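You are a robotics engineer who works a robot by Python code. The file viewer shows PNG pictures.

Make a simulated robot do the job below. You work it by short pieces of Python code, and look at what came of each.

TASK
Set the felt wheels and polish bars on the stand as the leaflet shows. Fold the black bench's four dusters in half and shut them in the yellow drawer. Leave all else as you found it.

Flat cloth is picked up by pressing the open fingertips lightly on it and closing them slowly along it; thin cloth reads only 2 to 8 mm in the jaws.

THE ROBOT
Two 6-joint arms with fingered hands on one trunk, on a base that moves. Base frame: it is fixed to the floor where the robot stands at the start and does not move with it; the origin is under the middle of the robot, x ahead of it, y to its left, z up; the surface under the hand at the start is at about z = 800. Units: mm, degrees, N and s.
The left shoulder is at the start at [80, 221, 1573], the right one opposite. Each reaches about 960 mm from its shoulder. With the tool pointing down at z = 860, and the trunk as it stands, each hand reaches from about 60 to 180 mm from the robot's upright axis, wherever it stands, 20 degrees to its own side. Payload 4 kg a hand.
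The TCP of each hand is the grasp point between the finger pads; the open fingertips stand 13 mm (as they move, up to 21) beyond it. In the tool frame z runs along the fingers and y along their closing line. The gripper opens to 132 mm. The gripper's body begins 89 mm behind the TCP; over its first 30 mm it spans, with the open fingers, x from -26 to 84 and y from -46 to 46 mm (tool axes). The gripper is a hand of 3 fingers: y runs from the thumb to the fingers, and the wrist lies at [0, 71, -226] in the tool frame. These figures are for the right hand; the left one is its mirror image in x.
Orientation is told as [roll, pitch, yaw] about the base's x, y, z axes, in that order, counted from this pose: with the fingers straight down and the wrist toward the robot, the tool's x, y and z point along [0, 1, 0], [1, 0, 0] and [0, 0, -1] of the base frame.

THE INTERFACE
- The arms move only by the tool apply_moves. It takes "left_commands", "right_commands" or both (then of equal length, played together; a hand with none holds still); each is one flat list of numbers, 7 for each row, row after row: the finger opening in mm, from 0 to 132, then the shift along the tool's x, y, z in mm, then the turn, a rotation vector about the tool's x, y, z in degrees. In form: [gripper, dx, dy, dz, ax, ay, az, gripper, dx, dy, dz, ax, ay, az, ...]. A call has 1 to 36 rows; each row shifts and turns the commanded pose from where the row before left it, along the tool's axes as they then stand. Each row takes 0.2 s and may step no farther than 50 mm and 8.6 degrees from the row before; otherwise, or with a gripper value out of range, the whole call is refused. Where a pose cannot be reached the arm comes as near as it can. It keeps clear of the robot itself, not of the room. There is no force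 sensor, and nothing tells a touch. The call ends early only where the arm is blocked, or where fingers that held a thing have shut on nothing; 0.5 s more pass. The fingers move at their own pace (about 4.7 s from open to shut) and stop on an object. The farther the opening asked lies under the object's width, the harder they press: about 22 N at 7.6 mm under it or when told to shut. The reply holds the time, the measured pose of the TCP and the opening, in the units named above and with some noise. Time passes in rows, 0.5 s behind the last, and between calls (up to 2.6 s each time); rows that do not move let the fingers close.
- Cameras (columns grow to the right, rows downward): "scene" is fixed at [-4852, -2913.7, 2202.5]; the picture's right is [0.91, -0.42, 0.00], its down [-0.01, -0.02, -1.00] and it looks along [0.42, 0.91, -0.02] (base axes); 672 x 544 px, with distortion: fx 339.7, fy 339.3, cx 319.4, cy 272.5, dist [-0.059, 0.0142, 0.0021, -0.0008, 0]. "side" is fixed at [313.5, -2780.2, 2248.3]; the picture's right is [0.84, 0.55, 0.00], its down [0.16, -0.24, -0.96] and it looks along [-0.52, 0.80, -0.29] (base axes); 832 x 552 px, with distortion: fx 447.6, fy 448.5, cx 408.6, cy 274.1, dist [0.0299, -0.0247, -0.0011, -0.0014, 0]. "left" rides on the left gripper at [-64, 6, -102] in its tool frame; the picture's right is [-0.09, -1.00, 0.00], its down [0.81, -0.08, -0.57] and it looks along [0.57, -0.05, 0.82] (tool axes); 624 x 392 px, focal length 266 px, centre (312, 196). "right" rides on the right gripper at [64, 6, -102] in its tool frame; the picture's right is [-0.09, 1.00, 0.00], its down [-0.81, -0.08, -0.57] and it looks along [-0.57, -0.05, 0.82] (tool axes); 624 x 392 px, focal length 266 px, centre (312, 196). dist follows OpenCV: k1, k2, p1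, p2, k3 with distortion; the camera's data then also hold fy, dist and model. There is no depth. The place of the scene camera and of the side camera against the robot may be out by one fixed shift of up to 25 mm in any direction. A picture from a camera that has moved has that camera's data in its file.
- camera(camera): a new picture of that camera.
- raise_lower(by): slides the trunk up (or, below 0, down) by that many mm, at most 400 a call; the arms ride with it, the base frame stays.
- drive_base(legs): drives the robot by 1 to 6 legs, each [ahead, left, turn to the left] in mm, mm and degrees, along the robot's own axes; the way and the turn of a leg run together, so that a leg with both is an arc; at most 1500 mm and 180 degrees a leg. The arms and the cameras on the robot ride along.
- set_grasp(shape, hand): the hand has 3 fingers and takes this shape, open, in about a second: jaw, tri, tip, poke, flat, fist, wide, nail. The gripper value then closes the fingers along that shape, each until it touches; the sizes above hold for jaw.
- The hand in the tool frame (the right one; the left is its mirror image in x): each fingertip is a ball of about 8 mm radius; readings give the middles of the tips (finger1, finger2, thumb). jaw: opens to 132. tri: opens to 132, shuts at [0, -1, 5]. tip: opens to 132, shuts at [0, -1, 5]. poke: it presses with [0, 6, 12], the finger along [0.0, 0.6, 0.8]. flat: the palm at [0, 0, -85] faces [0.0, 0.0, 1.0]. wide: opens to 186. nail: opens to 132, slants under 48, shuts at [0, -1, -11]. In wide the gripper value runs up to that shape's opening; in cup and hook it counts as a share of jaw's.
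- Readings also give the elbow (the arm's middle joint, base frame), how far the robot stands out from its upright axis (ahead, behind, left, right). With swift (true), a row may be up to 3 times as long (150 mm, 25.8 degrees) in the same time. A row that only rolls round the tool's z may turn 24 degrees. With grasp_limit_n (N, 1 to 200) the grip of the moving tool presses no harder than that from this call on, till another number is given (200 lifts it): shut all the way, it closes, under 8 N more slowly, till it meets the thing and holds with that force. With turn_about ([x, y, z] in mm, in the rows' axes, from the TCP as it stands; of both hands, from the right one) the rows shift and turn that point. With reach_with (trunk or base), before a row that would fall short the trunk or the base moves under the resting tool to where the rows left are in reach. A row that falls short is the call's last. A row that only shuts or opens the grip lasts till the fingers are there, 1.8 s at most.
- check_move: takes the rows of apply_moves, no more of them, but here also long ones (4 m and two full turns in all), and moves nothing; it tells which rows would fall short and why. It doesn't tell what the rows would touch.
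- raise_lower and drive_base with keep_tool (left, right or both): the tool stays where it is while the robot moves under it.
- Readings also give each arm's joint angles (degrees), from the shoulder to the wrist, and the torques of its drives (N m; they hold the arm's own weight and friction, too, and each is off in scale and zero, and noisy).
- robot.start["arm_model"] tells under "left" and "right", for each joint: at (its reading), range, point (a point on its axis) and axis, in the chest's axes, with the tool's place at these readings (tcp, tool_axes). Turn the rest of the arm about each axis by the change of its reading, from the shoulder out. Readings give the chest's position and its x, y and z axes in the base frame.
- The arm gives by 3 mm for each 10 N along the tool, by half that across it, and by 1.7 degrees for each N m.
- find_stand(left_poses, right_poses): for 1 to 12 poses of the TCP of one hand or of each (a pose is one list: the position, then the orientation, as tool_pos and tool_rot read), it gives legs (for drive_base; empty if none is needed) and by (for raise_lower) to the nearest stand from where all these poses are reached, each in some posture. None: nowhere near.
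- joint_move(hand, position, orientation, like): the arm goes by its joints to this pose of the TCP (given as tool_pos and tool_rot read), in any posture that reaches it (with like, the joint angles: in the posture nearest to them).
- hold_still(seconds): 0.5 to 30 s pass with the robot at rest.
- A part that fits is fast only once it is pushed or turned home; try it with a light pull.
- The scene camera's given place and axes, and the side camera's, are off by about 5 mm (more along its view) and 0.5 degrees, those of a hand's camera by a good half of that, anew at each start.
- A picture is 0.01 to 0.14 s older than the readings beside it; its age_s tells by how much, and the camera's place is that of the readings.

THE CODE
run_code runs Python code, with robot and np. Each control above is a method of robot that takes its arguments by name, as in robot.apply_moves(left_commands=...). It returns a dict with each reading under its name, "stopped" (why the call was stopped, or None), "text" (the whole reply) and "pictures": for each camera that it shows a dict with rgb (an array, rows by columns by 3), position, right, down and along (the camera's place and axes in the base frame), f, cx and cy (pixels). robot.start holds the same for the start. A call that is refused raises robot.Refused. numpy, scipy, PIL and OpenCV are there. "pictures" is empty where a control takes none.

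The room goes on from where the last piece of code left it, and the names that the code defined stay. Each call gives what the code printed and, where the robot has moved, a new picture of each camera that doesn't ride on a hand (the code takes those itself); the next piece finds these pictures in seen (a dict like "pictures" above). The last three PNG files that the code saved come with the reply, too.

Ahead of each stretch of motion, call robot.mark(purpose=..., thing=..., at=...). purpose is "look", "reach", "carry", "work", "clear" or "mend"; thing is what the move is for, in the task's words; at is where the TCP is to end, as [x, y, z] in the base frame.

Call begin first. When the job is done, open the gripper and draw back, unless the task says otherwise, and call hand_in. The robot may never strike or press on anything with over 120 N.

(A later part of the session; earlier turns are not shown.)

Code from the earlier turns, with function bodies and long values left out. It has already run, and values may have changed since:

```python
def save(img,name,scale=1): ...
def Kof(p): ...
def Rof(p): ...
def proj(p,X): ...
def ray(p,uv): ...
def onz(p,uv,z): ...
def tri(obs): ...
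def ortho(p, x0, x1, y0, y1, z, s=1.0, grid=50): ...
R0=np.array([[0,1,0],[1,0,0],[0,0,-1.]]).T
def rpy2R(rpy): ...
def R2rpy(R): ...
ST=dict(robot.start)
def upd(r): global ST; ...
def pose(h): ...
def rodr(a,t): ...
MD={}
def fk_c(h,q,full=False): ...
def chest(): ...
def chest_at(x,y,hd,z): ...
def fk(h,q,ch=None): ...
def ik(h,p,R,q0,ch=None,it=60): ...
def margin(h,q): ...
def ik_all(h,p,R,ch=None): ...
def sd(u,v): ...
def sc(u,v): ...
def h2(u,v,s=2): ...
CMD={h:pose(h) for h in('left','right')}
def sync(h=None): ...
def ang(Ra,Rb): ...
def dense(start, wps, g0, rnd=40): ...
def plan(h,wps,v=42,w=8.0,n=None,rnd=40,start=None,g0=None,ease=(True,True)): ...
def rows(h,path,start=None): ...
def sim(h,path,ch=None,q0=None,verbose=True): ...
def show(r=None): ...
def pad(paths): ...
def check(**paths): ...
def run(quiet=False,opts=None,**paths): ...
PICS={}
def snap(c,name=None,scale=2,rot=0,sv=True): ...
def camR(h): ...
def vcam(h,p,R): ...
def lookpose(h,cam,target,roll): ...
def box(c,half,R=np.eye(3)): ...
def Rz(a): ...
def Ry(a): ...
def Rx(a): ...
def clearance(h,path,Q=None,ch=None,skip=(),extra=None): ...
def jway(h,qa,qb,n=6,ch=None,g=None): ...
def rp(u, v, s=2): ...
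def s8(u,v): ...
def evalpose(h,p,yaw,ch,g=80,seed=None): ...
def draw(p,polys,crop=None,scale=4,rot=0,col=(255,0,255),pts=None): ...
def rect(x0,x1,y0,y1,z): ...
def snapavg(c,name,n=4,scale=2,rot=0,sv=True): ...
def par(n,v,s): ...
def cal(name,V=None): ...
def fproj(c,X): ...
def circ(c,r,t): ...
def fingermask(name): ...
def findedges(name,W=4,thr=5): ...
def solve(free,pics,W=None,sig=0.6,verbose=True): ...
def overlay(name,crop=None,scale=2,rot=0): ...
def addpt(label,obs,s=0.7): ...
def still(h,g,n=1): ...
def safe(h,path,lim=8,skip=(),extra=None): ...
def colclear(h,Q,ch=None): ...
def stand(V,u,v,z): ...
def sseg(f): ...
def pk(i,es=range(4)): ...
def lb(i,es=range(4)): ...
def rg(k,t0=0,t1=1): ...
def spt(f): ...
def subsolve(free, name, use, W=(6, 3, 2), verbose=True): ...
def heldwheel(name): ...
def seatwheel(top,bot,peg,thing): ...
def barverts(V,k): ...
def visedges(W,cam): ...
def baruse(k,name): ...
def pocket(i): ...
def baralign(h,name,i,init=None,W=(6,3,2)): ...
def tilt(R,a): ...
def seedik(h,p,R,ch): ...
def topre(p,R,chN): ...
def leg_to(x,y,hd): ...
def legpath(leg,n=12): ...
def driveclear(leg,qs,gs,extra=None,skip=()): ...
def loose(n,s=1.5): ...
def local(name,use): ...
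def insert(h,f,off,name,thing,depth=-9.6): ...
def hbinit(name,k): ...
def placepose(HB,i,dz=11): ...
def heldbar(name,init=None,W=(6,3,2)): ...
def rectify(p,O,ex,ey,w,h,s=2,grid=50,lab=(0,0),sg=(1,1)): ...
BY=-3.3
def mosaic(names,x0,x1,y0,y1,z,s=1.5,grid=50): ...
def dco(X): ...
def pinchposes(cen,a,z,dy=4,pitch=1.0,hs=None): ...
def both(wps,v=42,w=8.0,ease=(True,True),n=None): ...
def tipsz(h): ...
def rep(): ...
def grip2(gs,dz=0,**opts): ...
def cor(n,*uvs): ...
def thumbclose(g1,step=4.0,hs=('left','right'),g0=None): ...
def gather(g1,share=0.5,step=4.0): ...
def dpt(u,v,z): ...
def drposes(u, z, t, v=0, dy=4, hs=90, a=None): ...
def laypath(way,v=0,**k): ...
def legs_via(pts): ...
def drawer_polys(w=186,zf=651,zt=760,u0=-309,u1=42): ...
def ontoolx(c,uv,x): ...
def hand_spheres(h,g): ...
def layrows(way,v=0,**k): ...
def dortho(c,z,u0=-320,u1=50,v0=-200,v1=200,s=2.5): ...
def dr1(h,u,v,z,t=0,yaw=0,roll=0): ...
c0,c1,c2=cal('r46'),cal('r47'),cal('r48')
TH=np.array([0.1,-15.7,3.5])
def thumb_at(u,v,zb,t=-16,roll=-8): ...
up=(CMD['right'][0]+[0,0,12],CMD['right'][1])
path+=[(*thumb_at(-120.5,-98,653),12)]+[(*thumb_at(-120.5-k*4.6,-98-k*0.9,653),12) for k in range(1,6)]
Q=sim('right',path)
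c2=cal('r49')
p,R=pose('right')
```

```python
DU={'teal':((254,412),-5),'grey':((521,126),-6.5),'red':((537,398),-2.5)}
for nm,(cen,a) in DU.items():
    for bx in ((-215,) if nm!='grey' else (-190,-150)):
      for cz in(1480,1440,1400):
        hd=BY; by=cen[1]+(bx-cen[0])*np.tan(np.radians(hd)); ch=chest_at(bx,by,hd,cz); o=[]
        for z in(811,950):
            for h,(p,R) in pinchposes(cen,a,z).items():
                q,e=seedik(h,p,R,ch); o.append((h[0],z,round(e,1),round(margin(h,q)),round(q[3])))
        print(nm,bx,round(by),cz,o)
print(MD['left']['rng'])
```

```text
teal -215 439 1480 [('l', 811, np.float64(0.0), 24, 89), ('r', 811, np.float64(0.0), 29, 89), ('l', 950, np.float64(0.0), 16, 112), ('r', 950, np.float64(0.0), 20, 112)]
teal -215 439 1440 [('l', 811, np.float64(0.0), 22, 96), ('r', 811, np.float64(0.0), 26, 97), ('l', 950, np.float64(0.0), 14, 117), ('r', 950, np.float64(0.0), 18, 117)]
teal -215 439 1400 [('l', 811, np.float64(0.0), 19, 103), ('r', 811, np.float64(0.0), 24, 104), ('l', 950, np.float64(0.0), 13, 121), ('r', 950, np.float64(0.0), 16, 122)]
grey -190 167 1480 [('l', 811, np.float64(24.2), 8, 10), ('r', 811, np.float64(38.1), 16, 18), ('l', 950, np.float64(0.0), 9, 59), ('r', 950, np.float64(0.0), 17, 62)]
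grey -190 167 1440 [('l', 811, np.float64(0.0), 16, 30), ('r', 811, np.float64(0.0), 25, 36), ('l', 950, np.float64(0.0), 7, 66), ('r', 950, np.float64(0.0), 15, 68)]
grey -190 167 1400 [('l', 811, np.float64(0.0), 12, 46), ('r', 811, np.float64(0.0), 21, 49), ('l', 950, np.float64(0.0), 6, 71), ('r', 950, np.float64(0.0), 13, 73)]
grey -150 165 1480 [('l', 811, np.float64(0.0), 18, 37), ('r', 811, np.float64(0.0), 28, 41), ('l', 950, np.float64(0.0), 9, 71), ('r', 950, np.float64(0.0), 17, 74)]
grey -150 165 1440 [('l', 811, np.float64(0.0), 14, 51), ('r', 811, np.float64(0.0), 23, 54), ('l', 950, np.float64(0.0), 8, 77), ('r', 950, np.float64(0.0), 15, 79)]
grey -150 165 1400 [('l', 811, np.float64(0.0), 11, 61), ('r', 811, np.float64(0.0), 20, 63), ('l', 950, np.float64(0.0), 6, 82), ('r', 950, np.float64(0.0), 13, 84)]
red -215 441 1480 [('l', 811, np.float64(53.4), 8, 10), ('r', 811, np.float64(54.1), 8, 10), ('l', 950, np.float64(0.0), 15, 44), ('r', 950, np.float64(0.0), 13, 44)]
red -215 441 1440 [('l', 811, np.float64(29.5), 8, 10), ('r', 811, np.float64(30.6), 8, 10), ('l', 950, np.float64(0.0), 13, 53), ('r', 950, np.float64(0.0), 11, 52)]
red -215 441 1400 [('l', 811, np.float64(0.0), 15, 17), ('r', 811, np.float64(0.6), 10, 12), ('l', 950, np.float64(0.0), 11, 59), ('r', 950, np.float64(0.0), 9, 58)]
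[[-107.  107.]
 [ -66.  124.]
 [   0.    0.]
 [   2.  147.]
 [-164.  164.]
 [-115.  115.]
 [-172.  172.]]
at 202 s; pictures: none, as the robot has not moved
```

```python
cen,a=DU['teal']; TB=(-210,439,BY)
chN=chest_at(TB[0]+1.5,TB[1]+2,TB[2],1480)
hov={h:topre(*pr,chN) for h,pr in pinchposes(cen,a,915,pitch=1.3).items()}
pr_,Rr=CMD['right']
W={'right':[(pr_+[0,0,14],Rr,12,5),(dpt(-150,-88,790),dr1('right',0,0,0,-4,-2,-1)[1],28,50),(*hov['right'],40,0)],
   'left':[(CMD['left'][0]+[0,0,30],CMD['left'][1],38,20),(*hov['left'],40,0)]}
P=both(W,v=40)
for h in P:
    Q=sim(h,P[h]); print(clearance(h,P[h],Q))
d=min(np.linalg.norm((a_[0]+a_[1]@[0,71,-226])-(b_[0]+b_[1]@[0,71,-226])) for a_,b_ in zip(P['left'],P['right'])); print('wrist dist',d)
robot.mark(purpose='clear',thing='tan duster',at=list(map(float,hov['right'][0])))
run(**P)
snapavg('left','l42'); snapavg('right','r50');
save(np.vstack([dortho(cal('l42'),656,-290,-80,-170,170,3),dortho(cal('r50'),656,-290,-80,-170,170,3)]),'m.png')
```

```text
right rows 9 err 0.0 margin 22.2 jump 11.5 q [ -23.    -5.4  108.2  -18.8  -68.8 -149.8]
{'dfloor': (17, 0, 14), 'dR': (31, 0, 24)}
left rows 9 err 0.0 margin 18.8 jump 5.7 q [ -23.    -4.6  107.3  -16.9  -67.8 -153.2]
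{}
wrist dist 170.09367842414764
left [48.3, -205.2, 915.5] [-0.1, -1.4, 179.1] open 38.7 cmd err [-0.7 -1.5  0.6] 0.2 q [ -23.2   -4.9  107.9  -16.9  -68.1 -153.3]
right [33.4, -385.5, 915.5] [0.1, -1.5, 171.5] open 39.3 cmd err [-0.8 -2.4  0.5] 0.3 q [ -22.9   -5.8  108.8  -18.5  -69.1 -150.3]
t 204.7 base [-420.9, -267.4, -3.1] chest [-419.8, -267.1, 1480.1] stopped None
at 205 s; pictures: scene, side, l42.png, r50.png, m.png
```

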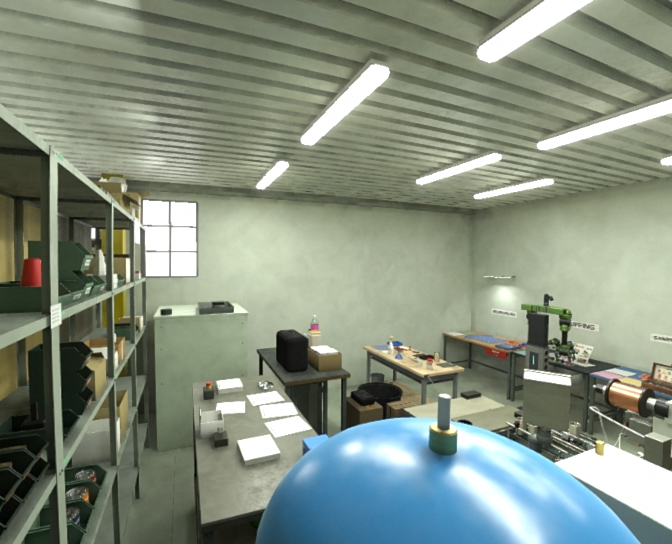

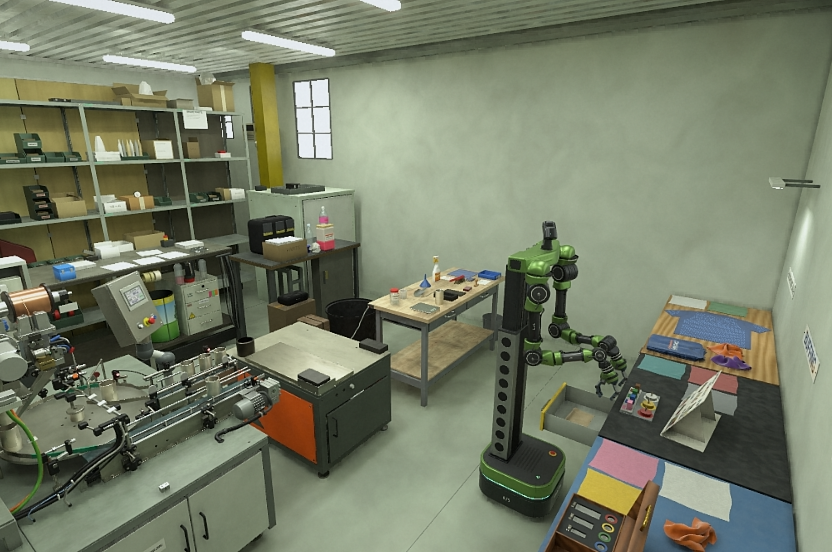

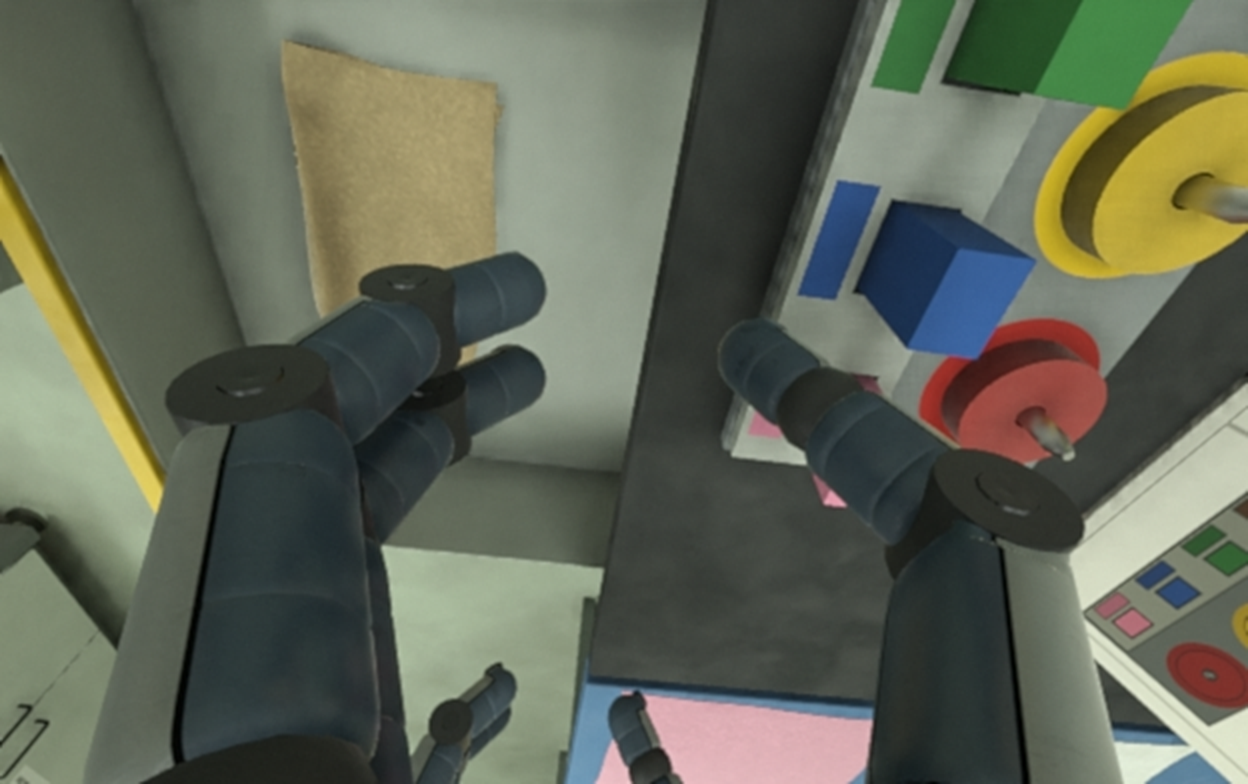

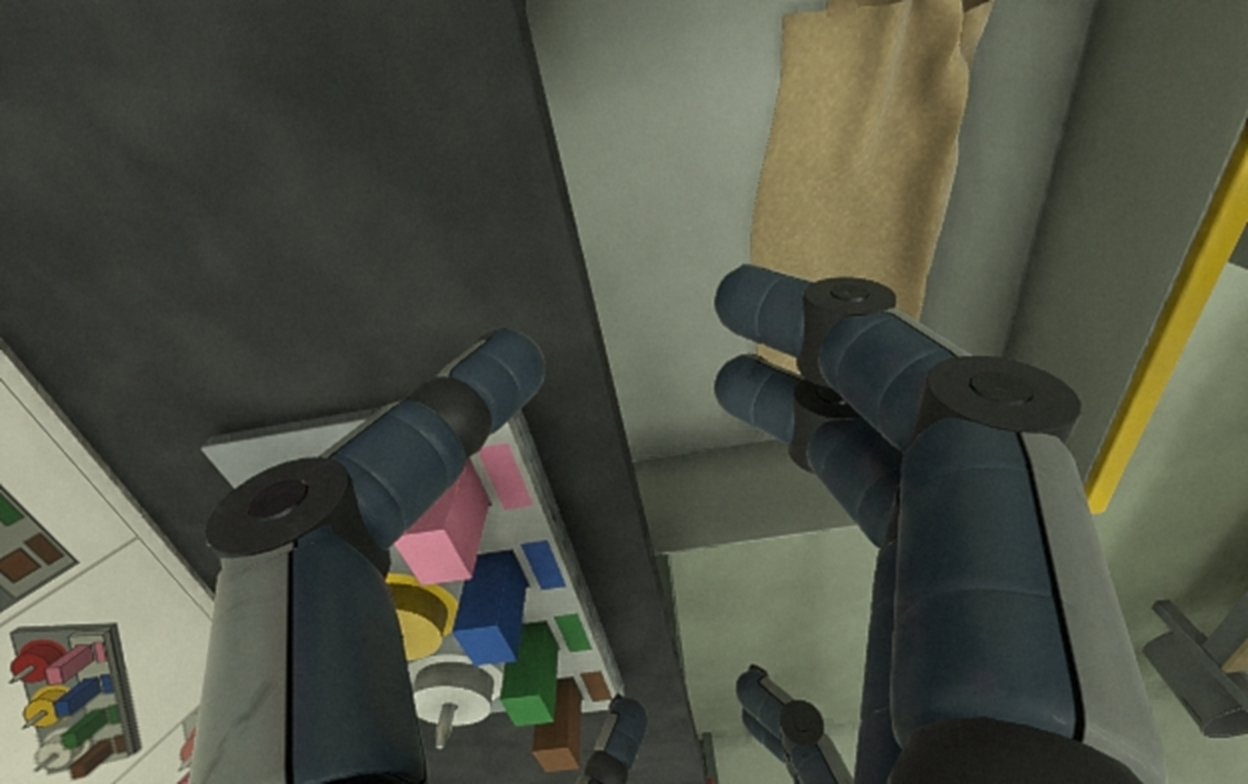

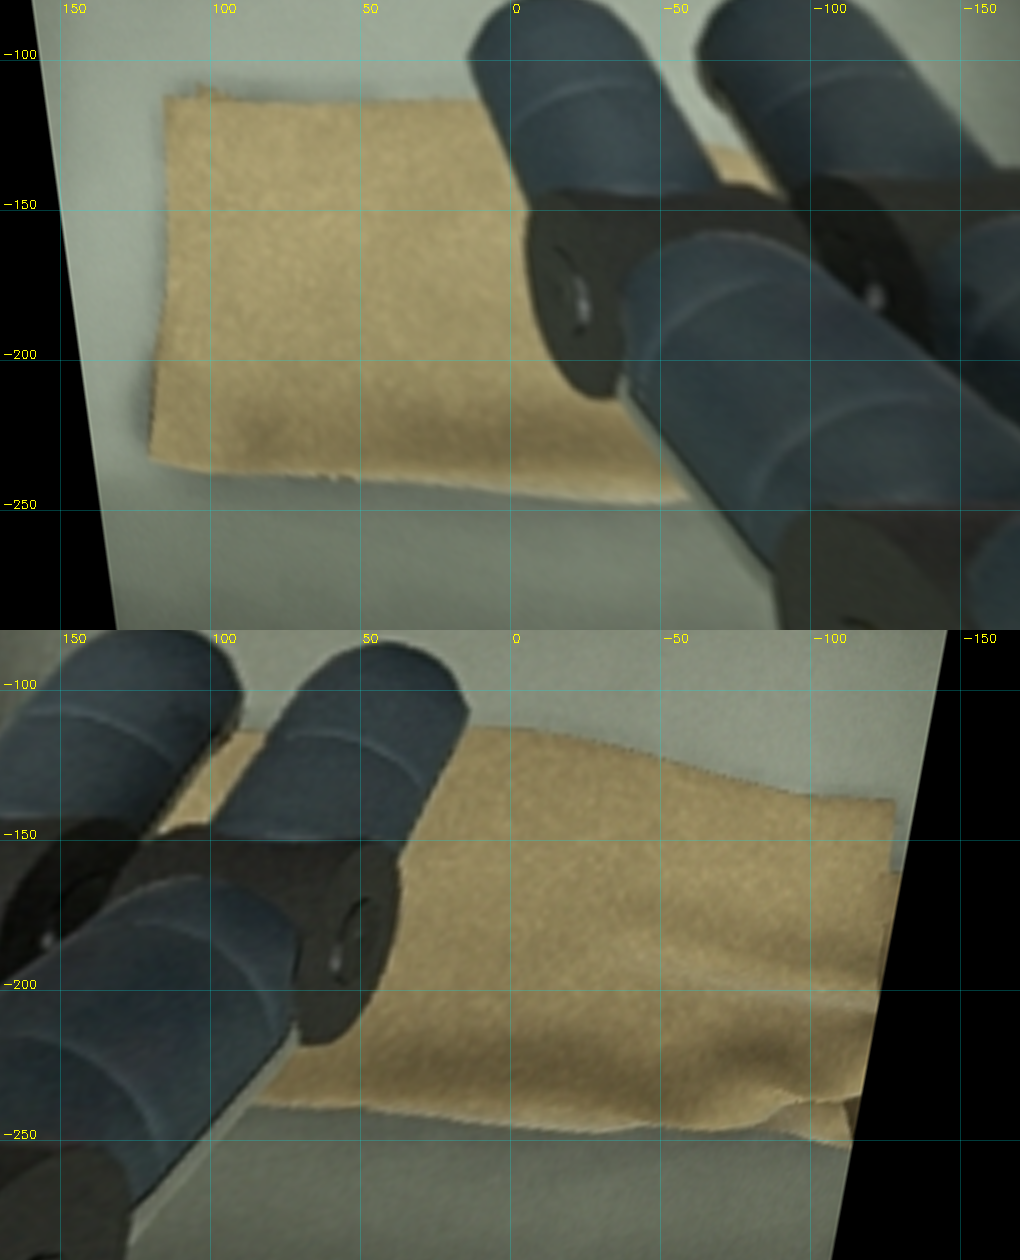

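```python
EXTRA=None
L,cl=legs_via([TB]); print(L,cl)
robot.mark(purpose='reach',thing='teal duster',at=[254,412,915])
r=upd(robot.drive_base(legs=L)); sync(); show()
snapavg('left','l43'); snapavg('right','r51');
save(mosaic(['l43','r51'],80,720,230,600,802,s=1.6),'m.png')
```

```text
[[171.13893292529826, 717.0716752753596, -0.19999999999999973]] {'leftbrS': 46, 'leftgS': 57, 'rightpS': 54, 'rightblS': 45, 'rightgS': 40, 'rightbrS': 40}
left [252.2, 519.8, 915.6] [-0.2, -1.4, 179.3] open 38.7 cmd err [0. 0. 0.] 0.0 q [ -23.2   -4.8  107.8  -16.9  -68.1 -153.3]
right [237.1, 340.0, 915.0] [0.0, -1.5, 171.6] open 39.3 cmd err [0. 0. 0.] 0.0 q [ -23.    -5.8  108.8  -18.6  -69.  -150.2]
t 208.9 base [-218.7, 455.5, -2.7] chest [-216.1, 456.1, 1480.1] stopped None
at 209 s; pictures: scene, side, l43.png, r51.png, m.png
```

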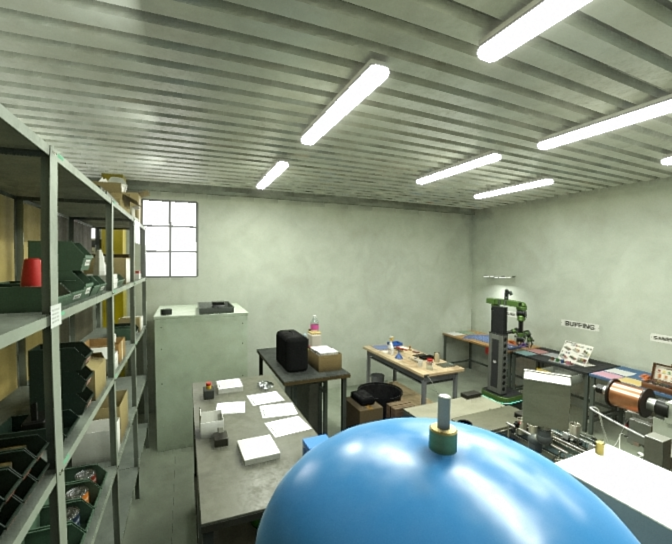

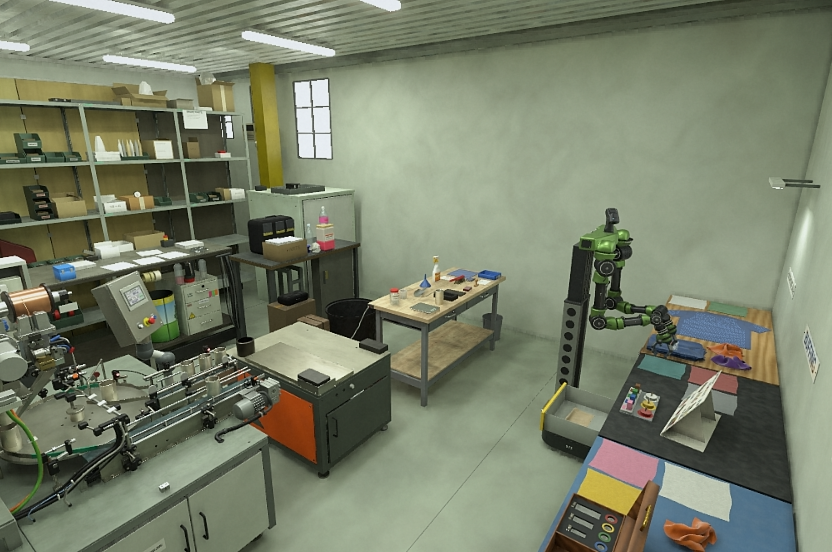

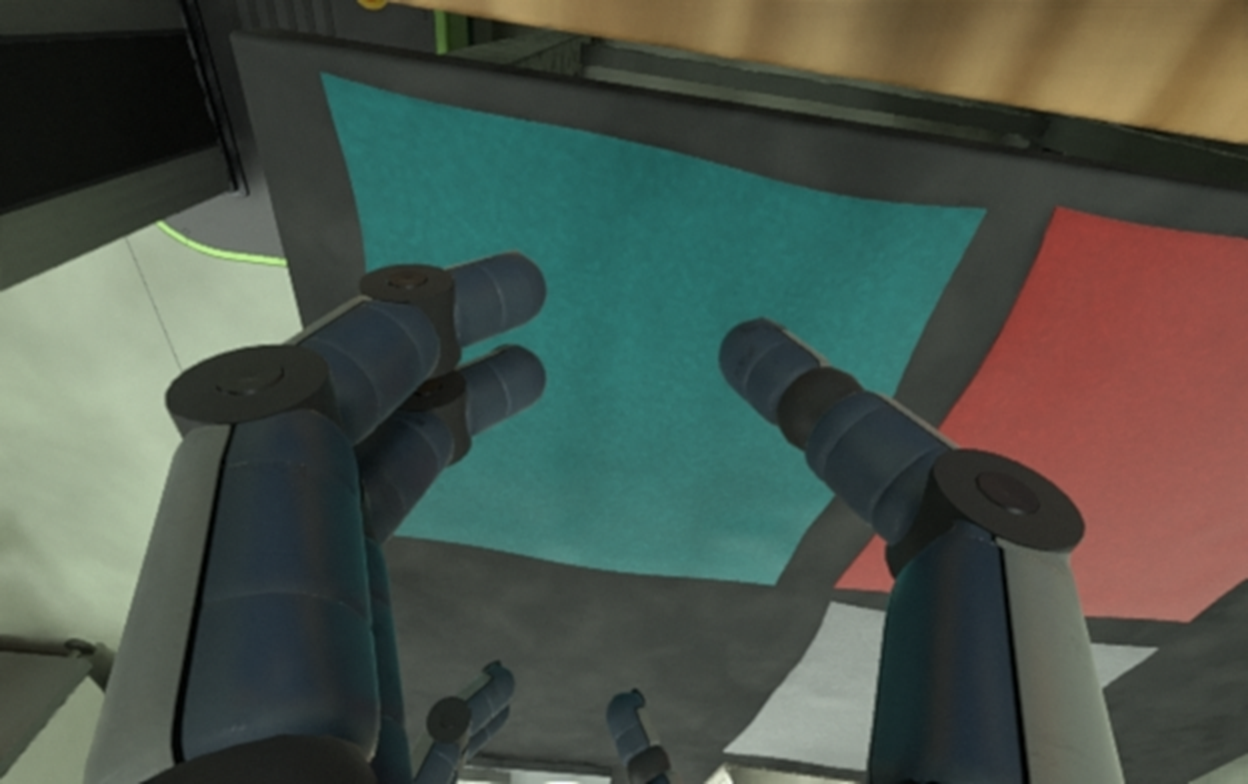

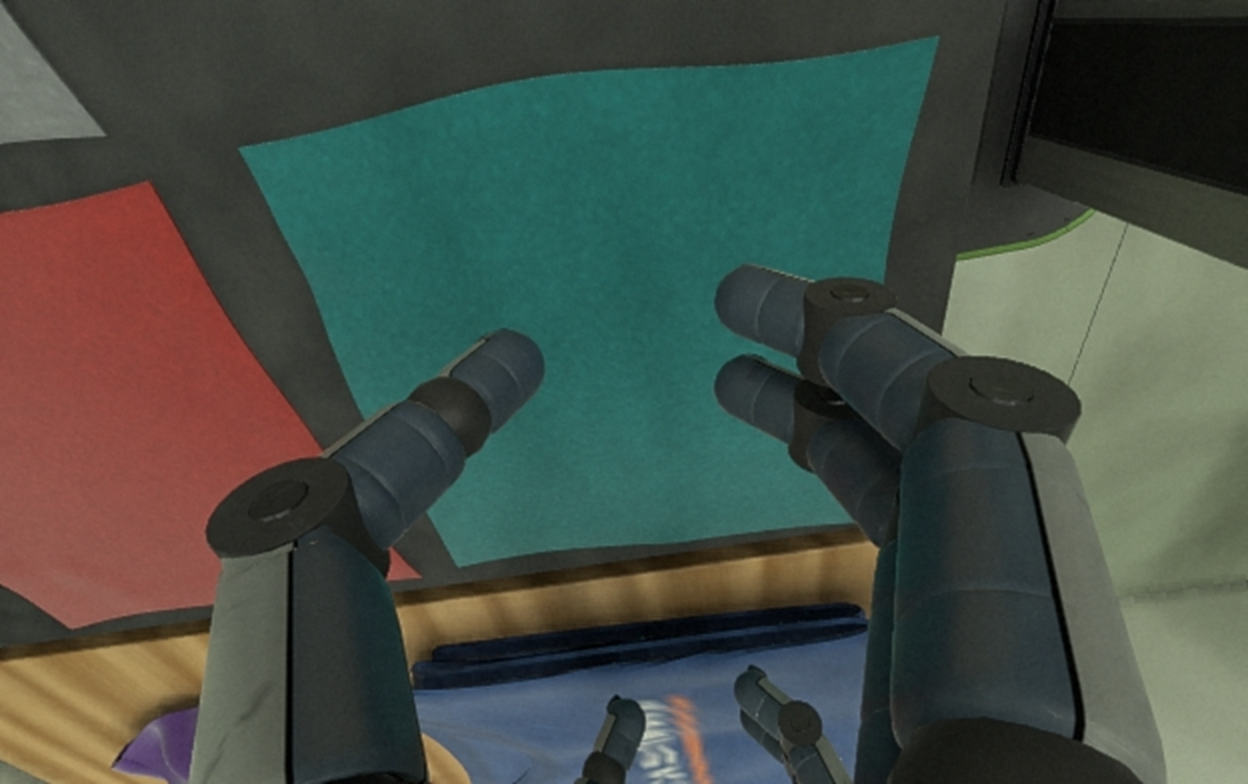

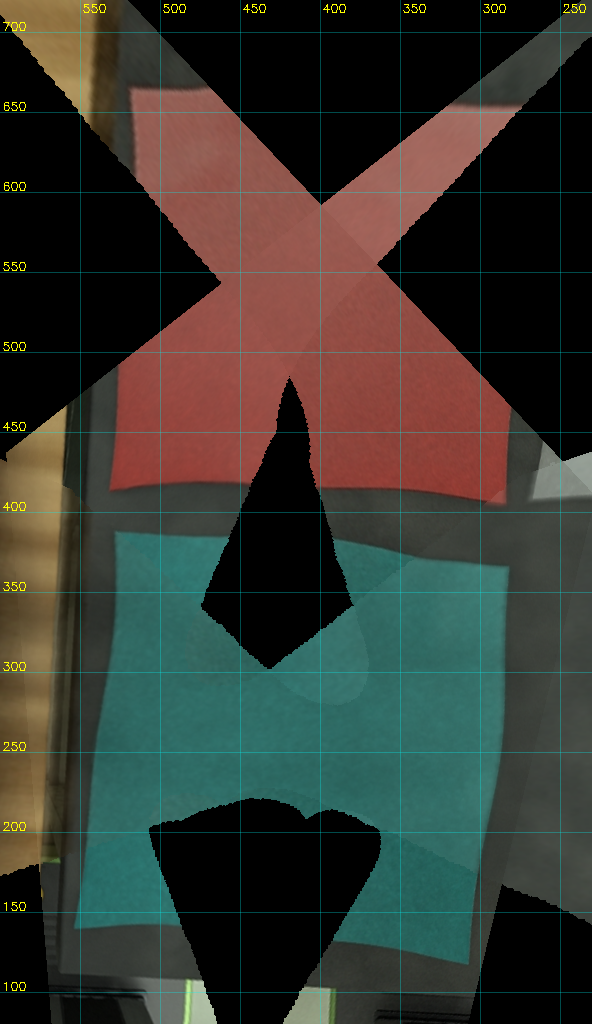

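```python
cl_,cr_=cal('l43'),cal('r51')
print('far left',tri([(cl_,h2(987,209)),(cr_,h2(459,567))]))
print('far right',tri([(cl_,h2(776,585)),(cr_,h2(238,148))]))
NL,FL=cor('l43',(320,72),(987,209)); NR,FR=cor('r51',(939,36),(238,148))
print(NL,FL,NR,FR)
def edgepts(c,hue_test,z=802):
    im=ortho(c,60,720,-60,620,z,2,0); return im
ML,MR=(NL+FL)/2,(NR+FR)/2; cen=(ML+MR)/2; d=ML-MR; a=np.degrees(np.arctan2(-d[0],d[1])); print(ML,MR,cen,a,np.linalg.norm(NL-FL),np.linalg.norm(NR-FR),np.linalg.norm(d))
# near/far edges along the lines of the two hands
for nm,uvs in(('l43',[(345,160),(365,260),(950,280),(895,390),(830,505),(650,147)]),('r51',[(915,130),(885,275),(305,275),(362,415),(580,72)])):
    print(nm,[np.round(Rz(-a)[:2,:2]@(x-cen),1) for x in cor(nm,*uvs)])
```

```text
far left (array([388.1, 528.4, 801.8]), [array([-0.1, -0. ]), array([-0.1,  0. ])])
far right (array([366.9, 282.2, 801.2]), [array([-0.1, -0. ]), array([-0.1,  0. ])])
[139.9 553.9] [388.  528.5] [117.4 307.7] [366.3 282.2]
[264.  541.2] [241.9 295. ] [252.9 418.1] -5.1309901914963545 249.429867674713 250.1800679427575 247.22271347166833
l43 [array([-120. ,   97.1]), array([-116.9,   57.8]), array([125.9,  92.4]), array([129.4,  35.6]), array([130.1, -46. ]), array([ -7.9, 121.3])]
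r51 [array([-121.8,  -93.2]), array([-118.3,  -36.2]), array([125. , -75.5]), array([132.9,  -2.1]), array([  -2.7, -129.9])]
at 209 s; pictures: none, as the robot has not moved
```

```python
cp=cen+Rz(a)[:2,:2]@np.array([2.3-5.5,-3.5]); print(cp)
pp=lambda z: pinchposes(cp,a,z,pitch=1.3)
P=both({h:[(*pp(850)[h],40,20),(*pp(820)[h],40,0)] for h in('left','right')},v=30)
for h in P:
    P[h]+=[(*pp(815)[h],40),(*pp(811.6)[h],40)]
    sim(h,P[h])
robot.mark(purpose='reach',thing='teal duster',at=[float(cp[0]),float(cp[1]),812])
run(quiet=True,opts=dict(grasp_limit_n=22),**P); rep()
snapavg('left','l44'); snapavg('right','r52');
```

```text
[249.4 414.9]
left rows 7 err 0.0 margin 19.7 jump 4.7 q [ -25.    -2.3   87.7  -21.   -51.8 -145.2]
right rows 7 err 0.0 margin 22.1 jump 4.4 q [ -20.4   -5.2   90.8  -21.1  -51.9 -145.3]
left z 814.8 err [0.8 1.  3.2] open 39.9 tips [[-11.7, 28.2, 5.2], [11.6, 28.2, 4.6], [-0.4, -28.0, 4.5]] bottoms [802.  802.5 802. ] tq [5.9, 3.87]
right z 815.0 err [1.  0.9 3.4] open 39.9 tips [[11.8, 27.5, 4.9], [-12.0, 27.8, 5.3], [-0.5, -28.1, 3.9]] bottoms [802.6 802.1 802.7] tq [4.43, 4.42]
at 211 s; pictures: scene, side, l44.png, r52.png
```

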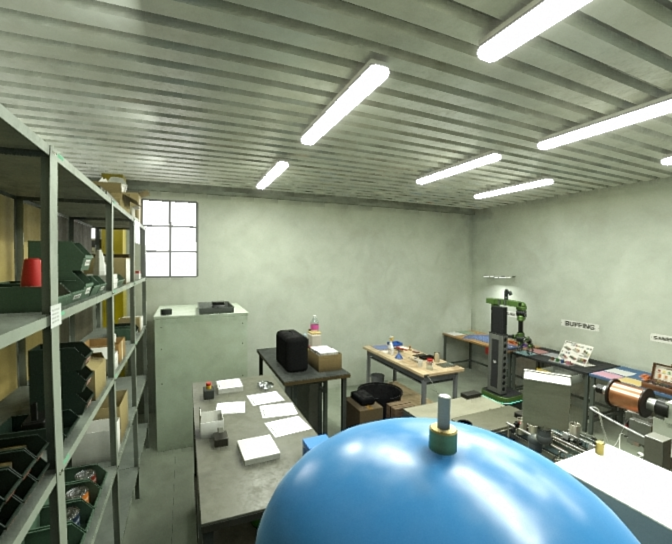

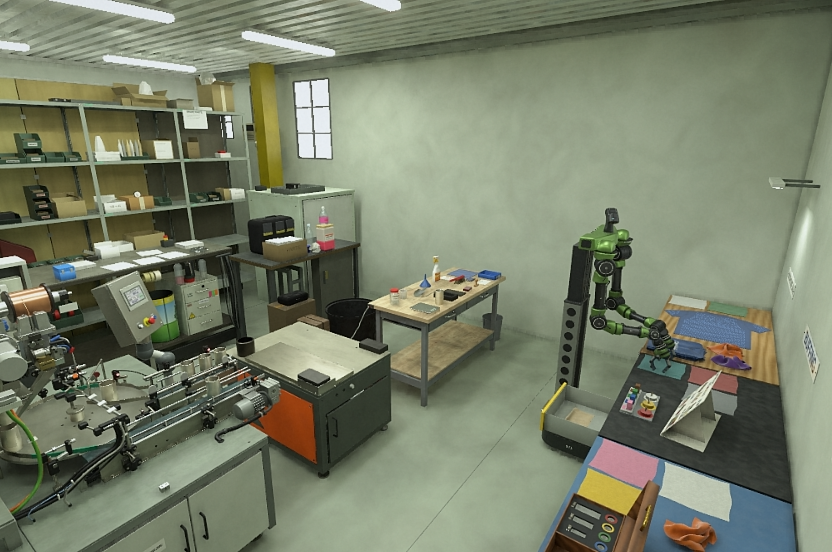

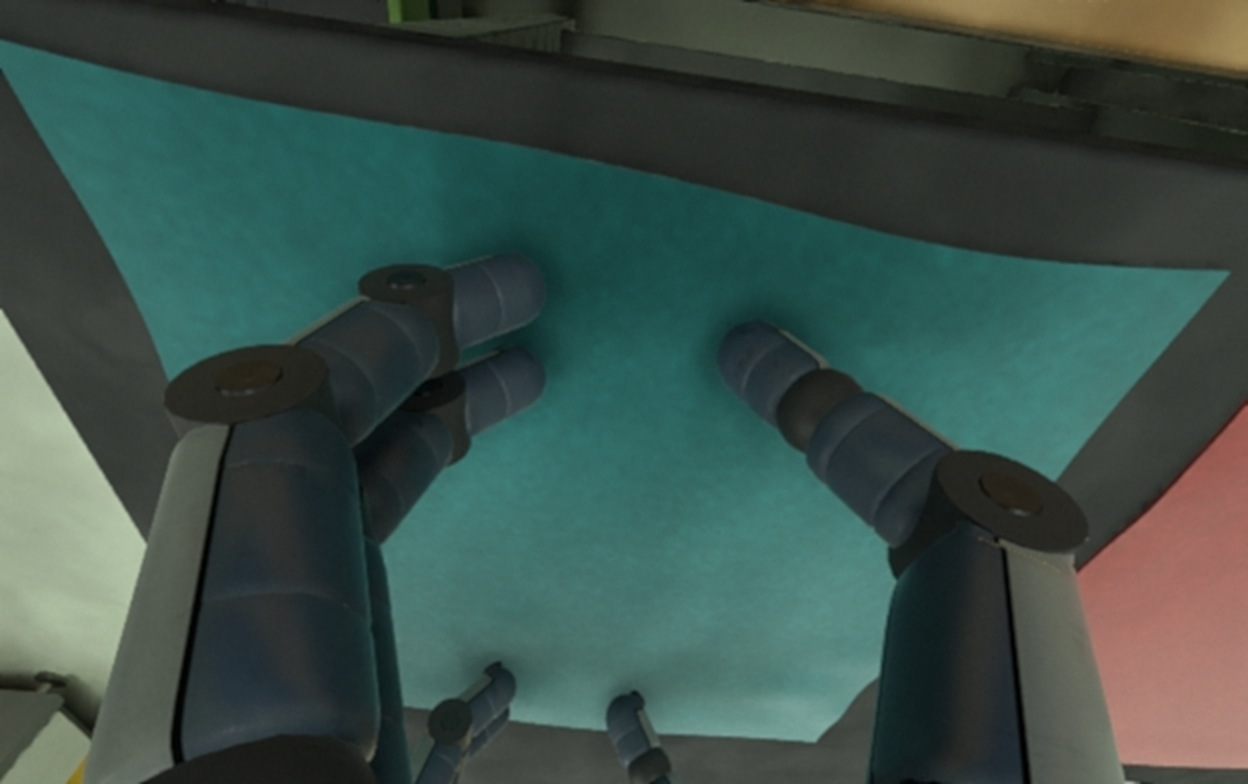

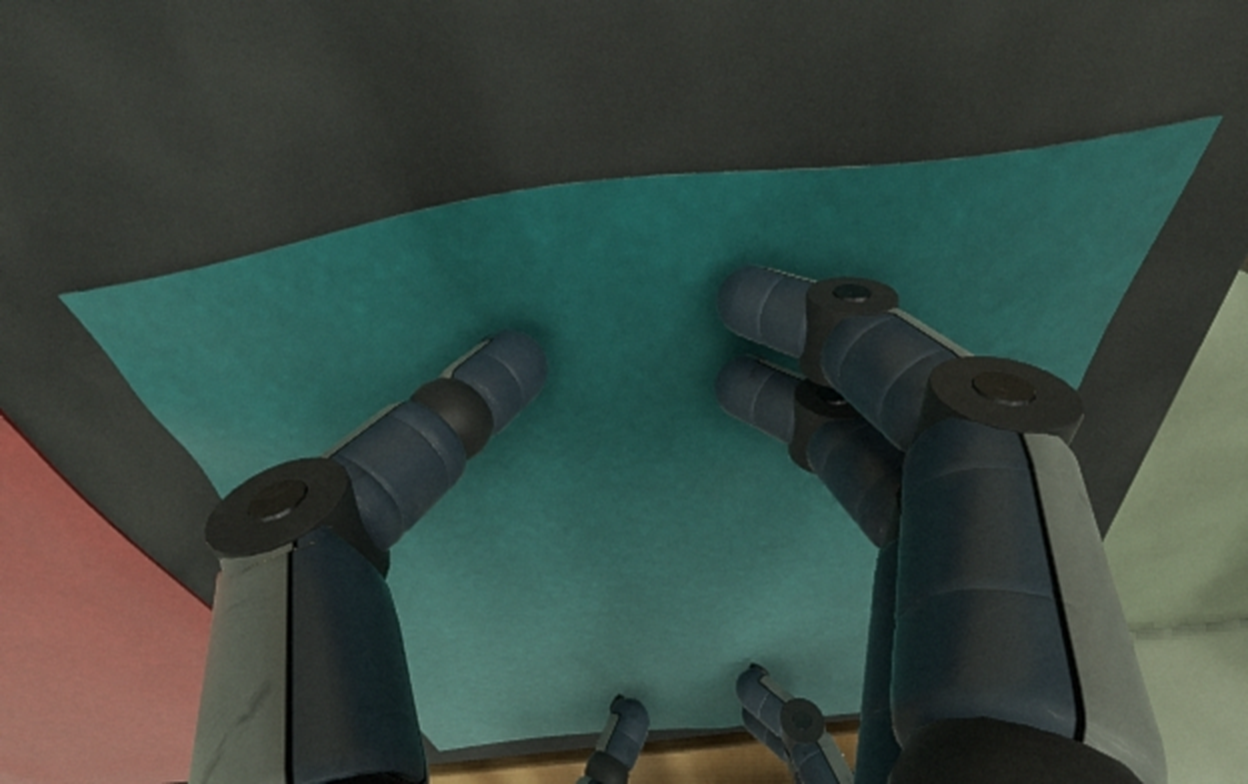

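```python
gather(16,share=0.5); rep()
snapavg('left','l45'); snapavg('right','r53');
```

```text
STOPPED clock: 214.2
left_tool_pos: [255.1, 505.0, 816.1]
left_tool_rot: [0.0, -0.8, 178.7]
left_opening: 21.6
left_shape: jaw
left_fingertips: [[-12.2, 20.0, 5.5], [12.2, 22.0, 5.4], [-0.5, -22.1, 5.6]]
left_joint angles: [-25.3, -3.3, 0.0, 89.5, -21.3, -52.1, -145.1]
left_joint torques: [0.31, 6.65, 0.46, 5.66, -0.26, 0.2, 0.01]
left_elbow: [-112.0, 667.0, 1104.0]
right_tool_pos: [236.9, 327.3, 813.6]
right_tool_rot: [0.1, -1.3, 171.1]
right_opening: 16.8
right_shape: jaw
right_fingertips: [[12.1, 14.4, 3.9], [-11.6, 13.4, 3.6], [0.1, -13.1, 2.8]]
right_joint angles: [-21.0, -6.0, 0.0, 92.0, -21.2, -52.3, -145.0]
right_joint torques: [-0.37, 5.45, 0.26, 5.87, -0.13, 0.2, 0.02]
right_elbow: [-151.0, 233.0, 1103.0]
left joints allow a turn about the tool's z of: [10.0, -120.0]
right joints allow a turn about the tool's z of: [110.0, -10.0]
trunk travel left (down, up): [-733.0, 107.0]
robot x, y, heading: [-218.6, 455.6, -2.7]
stands out: [530.0, 290.0, 320.0, 310.0]
chest position: [-216.3, 457.6, 1480.1]
chest axes: [[0.9987, -0.05, -0.001], [0.05, 0.9987, 0.0001], [0.001, -0.0002, 1.0]]
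stopped in row 5 (left hand): the held thing left the tool; the commanded pose is now the measured one
left [255.1, 505.0, 816.1] [0.0, -0.8, 178.7] open 21.6 cmd err [0. 0. 0.] 0.0 q [ -25.3   -3.3   89.5  -21.3  -52.1 -145.1]
right [236.9, 327.3, 813.6] [0.1, -1.3, 171.1] open 16.8 cmd err [0. 0. 0.] 0.0 q [ -21.    -6.    92.   -21.2  -52.3 -145. ]
t 214.2 base [-218.6, 455.6, -2.7] chest [-216.3, 457.6, 1480.1] stopped stopped in row 5 (left hand): the held thing left the tool; the commanded pose is now the measured one
Traceback (most recent call last):
  File "code106", line 1, in <module>
    gather(16,share=0.5); rep()
    ~~~~~~^^^^^^^^^^^^^^
  File "code78", line 16, in gather
    run(quiet=True,**paths)
    ~~~^^^^^^^^^^^^^^^^^^^^
  File "code5", line 78, in run
    show(); raise RuntimeError('stopped')
            ^^^^^^^^^^^^^^^^^^^^^^^^^^^^^
RuntimeError: stopped
at 214 s; pictures: scene, side
```

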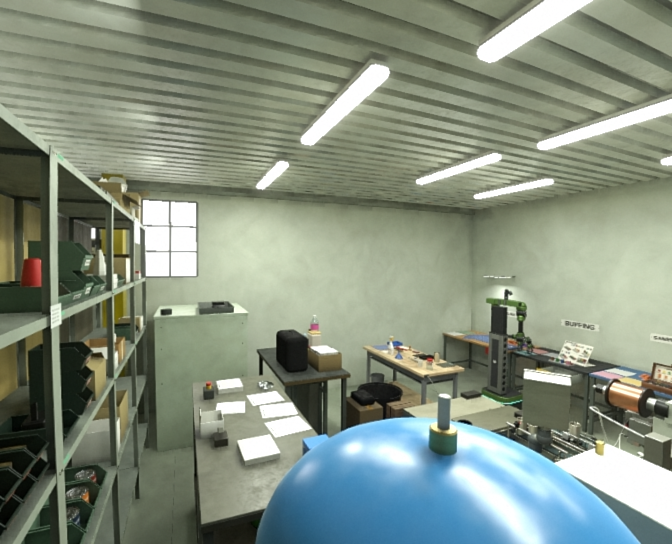

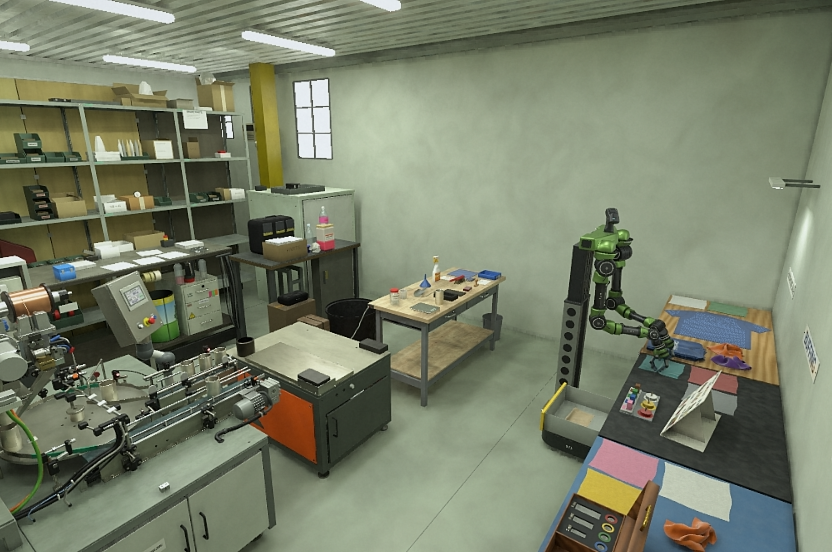

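```python
rep(); snapavg('left','l45'); snapavg('right','r53');
```

```text
left z 816.1 err [0. 0. 0.] open 21.6 tips [[-12.2, 20.0, 5.5], [12.2, 22.0, 5.4], [-0.5, -22.1, 5.6]] bottoms [802.9 803.  802.2] tq [6.65, 5.66]
right z 813.6 err [0. 0. 0.] open 16.8 tips [[12.1, 14.4, 3.9], [-11.6, 13.4, 3.6], [0.1, -13.1, 2.8]] bottoms [802.  802.3 802.5] tq [5.45, 5.87]
at 214 s; pictures: l45.png, r53.png
```

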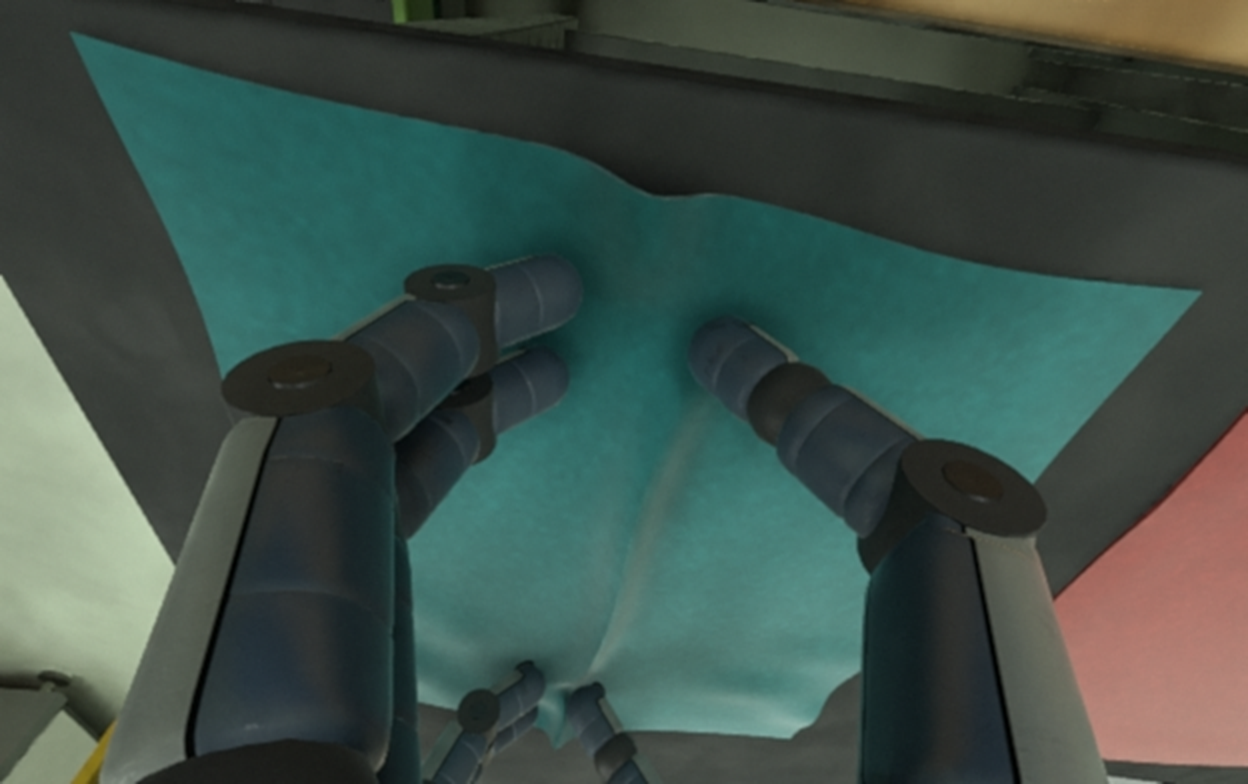

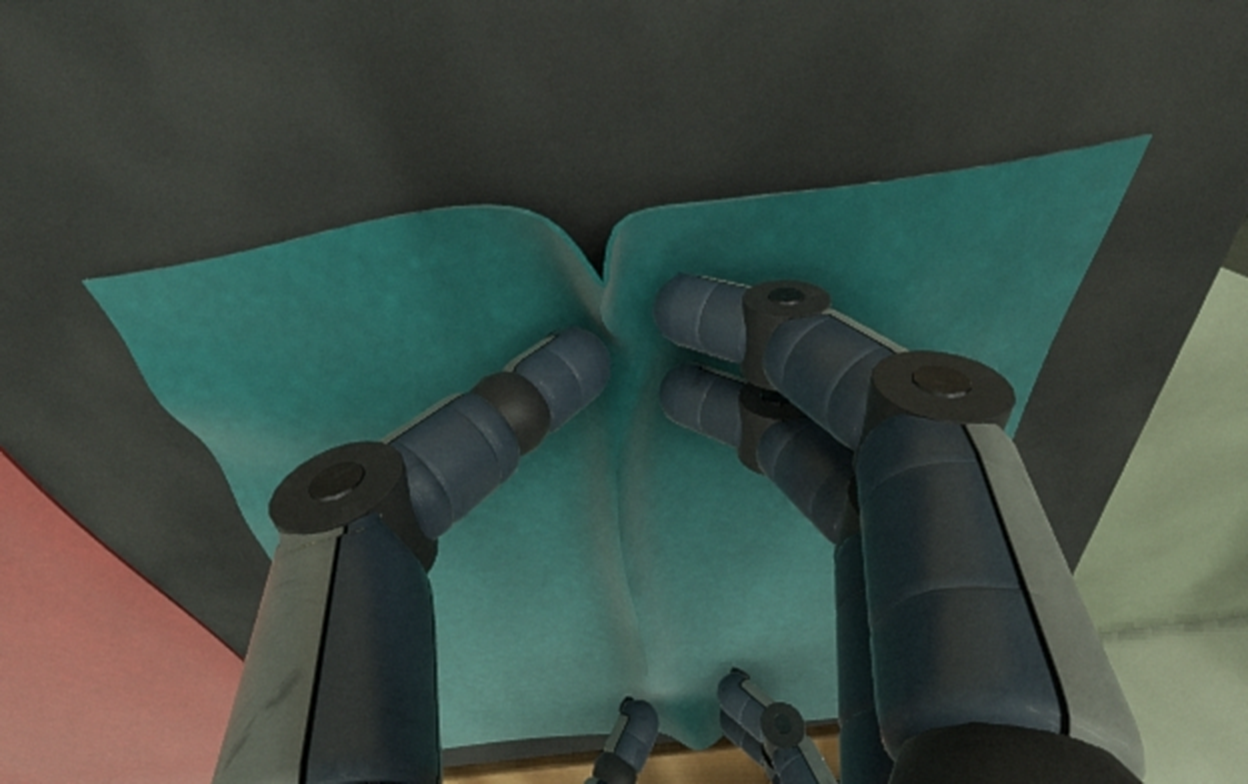

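```python
Ra=Rz(-a)[:2,:2]
def loc(x): return np.round(Ra@(np.array(x[:2])-cen),1)
print('orig',loc(NL),loc(FL),loc(NR),loc(FR))
print('L',[loc(x) for x in cor('l45',(70,31),(1202,292),(660,196))])
print('R',[loc(x) for x in cor('r53',(1152,134),(82,281),(603,290))])
for h in('left','right'):
    p,R=pose(h); print(h,loc(p),[loc(p+R@np.array(t)) for t in ST[h+'_fingertips']])
    p,R=PICS[{'left':'l44','right':'r52'}[h]]['tool']; print('  was',loc(p),[loc(p+R@np.array(t)) for t in PICS[{'left':'l44','right':'r52'}[h]]['tips']])
```

```text
orig [-124.7  125.2] [124.7 122. ] [-125.1 -122. ] [ 125.1 -125.2]
L [array([-112.4,  127.4]), array([119.3, 115.5]), array([ -5.2, 116.4])]
R [array([-116.3, -120.5]), array([ 108.3, -127.5]), array([  -3.9, -106.2])]
left [-5.6 86.8] [array([-26.4,  97.6]), array([-26.8,  73.1]), array([16.3, 88.7])]
  was [-2.4 87.6] [array([-31.4,  97.3]), array([-29.8,  74.1]), array([25.4, 89.9])]
right [ -7.8 -91.8] [array([ -23.1, -103. ]), array([-20.5, -79.4]), array([  5.2, -92.8])]
  was [ -2.2 -92.5] [array([ -30.5, -102.5]), array([-29.3, -78.7]), array([ 25.8, -93.9])]
at 214 s; pictures: none, as the robot has not moved
```

```python
print('L near',[loc(x) for x in cor('l45',(128,150),(185,270),(222,372))],'far',[loc(x) for x in cor('l45',(1140,360),(1090,422),(1040,480))])
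print('R near',[loc(x) for x in cor('r53',(1100,235),(1050,345),(1016,435))],'far',[loc(x) for x in cor('r53',(130,350),(160,403),(215,460),(268,553))])
print('L0 near',[loc(x) for x in cor('l44',(60,168),(122,272),(168,372))],'far',[loc(x) for x in cor('l44',(1160,352),(1105,415),(1060,478))])
print('R0 near',[loc(x) for x in cor('r52',(1170,212),(1120,300),(1080,385))],'far',[loc(x) for x in cor('r52',(110,355),(160,420),(215,492))])
```

```text
L near [array([-109.8,  108.2]), array([-106.6,   83.5]), array([-106.1,   55.9])] far [array([118.6,  97. ]), array([119.5,  77.4]), array([119.6,  55.5])]
R near [array([-113.2, -100.6]), array([-110.6,  -73. ]), array([-109.9,  -43.8])] far [array([ 109.9, -110. ]), array([113. , -94.7]), array([110.8, -74.5]), array([117.7, -35.3])]
L0 near [array([-119.9,  103.7]), array([-116.2,   82.2]), array([-115.1,   55.5])] far [array([123.5, 101.3]), array([123.6,  81.8]), array([126.6,  59.1])]
R0 near [array([-121.8, -103.9]), array([-118.9,  -83.5]), array([-117.5,  -58.9])] far [array([ 123.4, -109.5]), array([124.5, -89.2]), array([126.1, -62.2])]
at 214 s; pictures: none, as the robot has not moved
```

```python
ea=Rz(a)@np.array([1.,0,0])
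tg={'left':(4.9+5.6,32.5,812.2),'right':(-0.8+7.8,21.5,811.9)}
P={}
for h,(dx,g,z) in tg.items():
    p,R=CMD[h]; R2=pp(812)[h][1]; g0={'left':26,'right':12}[h]
    q=p+ea*dx
    P[h]=[(p+[0,0,3],R2,g0),(p+ea*dx*0.55+[0,0,3.5],R2,(g0+g)/2),(np.r_[q[:2],p[2]+3.5],R2,g),(np.r_[q[:2],z+3],R2,g),(np.r_[q[:2],z],R2,g)]
robot.mark(purpose='mend',thing='teal duster (centre the pinch)',at=[float(cen[0]),float(cen[1]),812])
run(quiet=True,**P); rep()
snapavg('left','l46'); snapavg('right','r54');
```

```text
left z 815.0 err [ 0.3 -0.1  2.8] open 33.1 tips [[-11.8, 23.8, 4.9], [12.1, 24.3, 4.9], [-0.2, -25.1, 3.8]] bottoms [802.5 802.4 802.8] tq [6.15, 3.63]
right z 814.7 err [0.3 0.  2.8] open 21.4 tips [[11.7, 17.8, 5.3], [-11.5, 19.0, 5.0], [-0.2, -18.9, 3.8]] bottoms [801.8 802.  802.5] tq [5.82, 4.77]
at 216 s; pictures: scene, side, l46.png, r54.png
```

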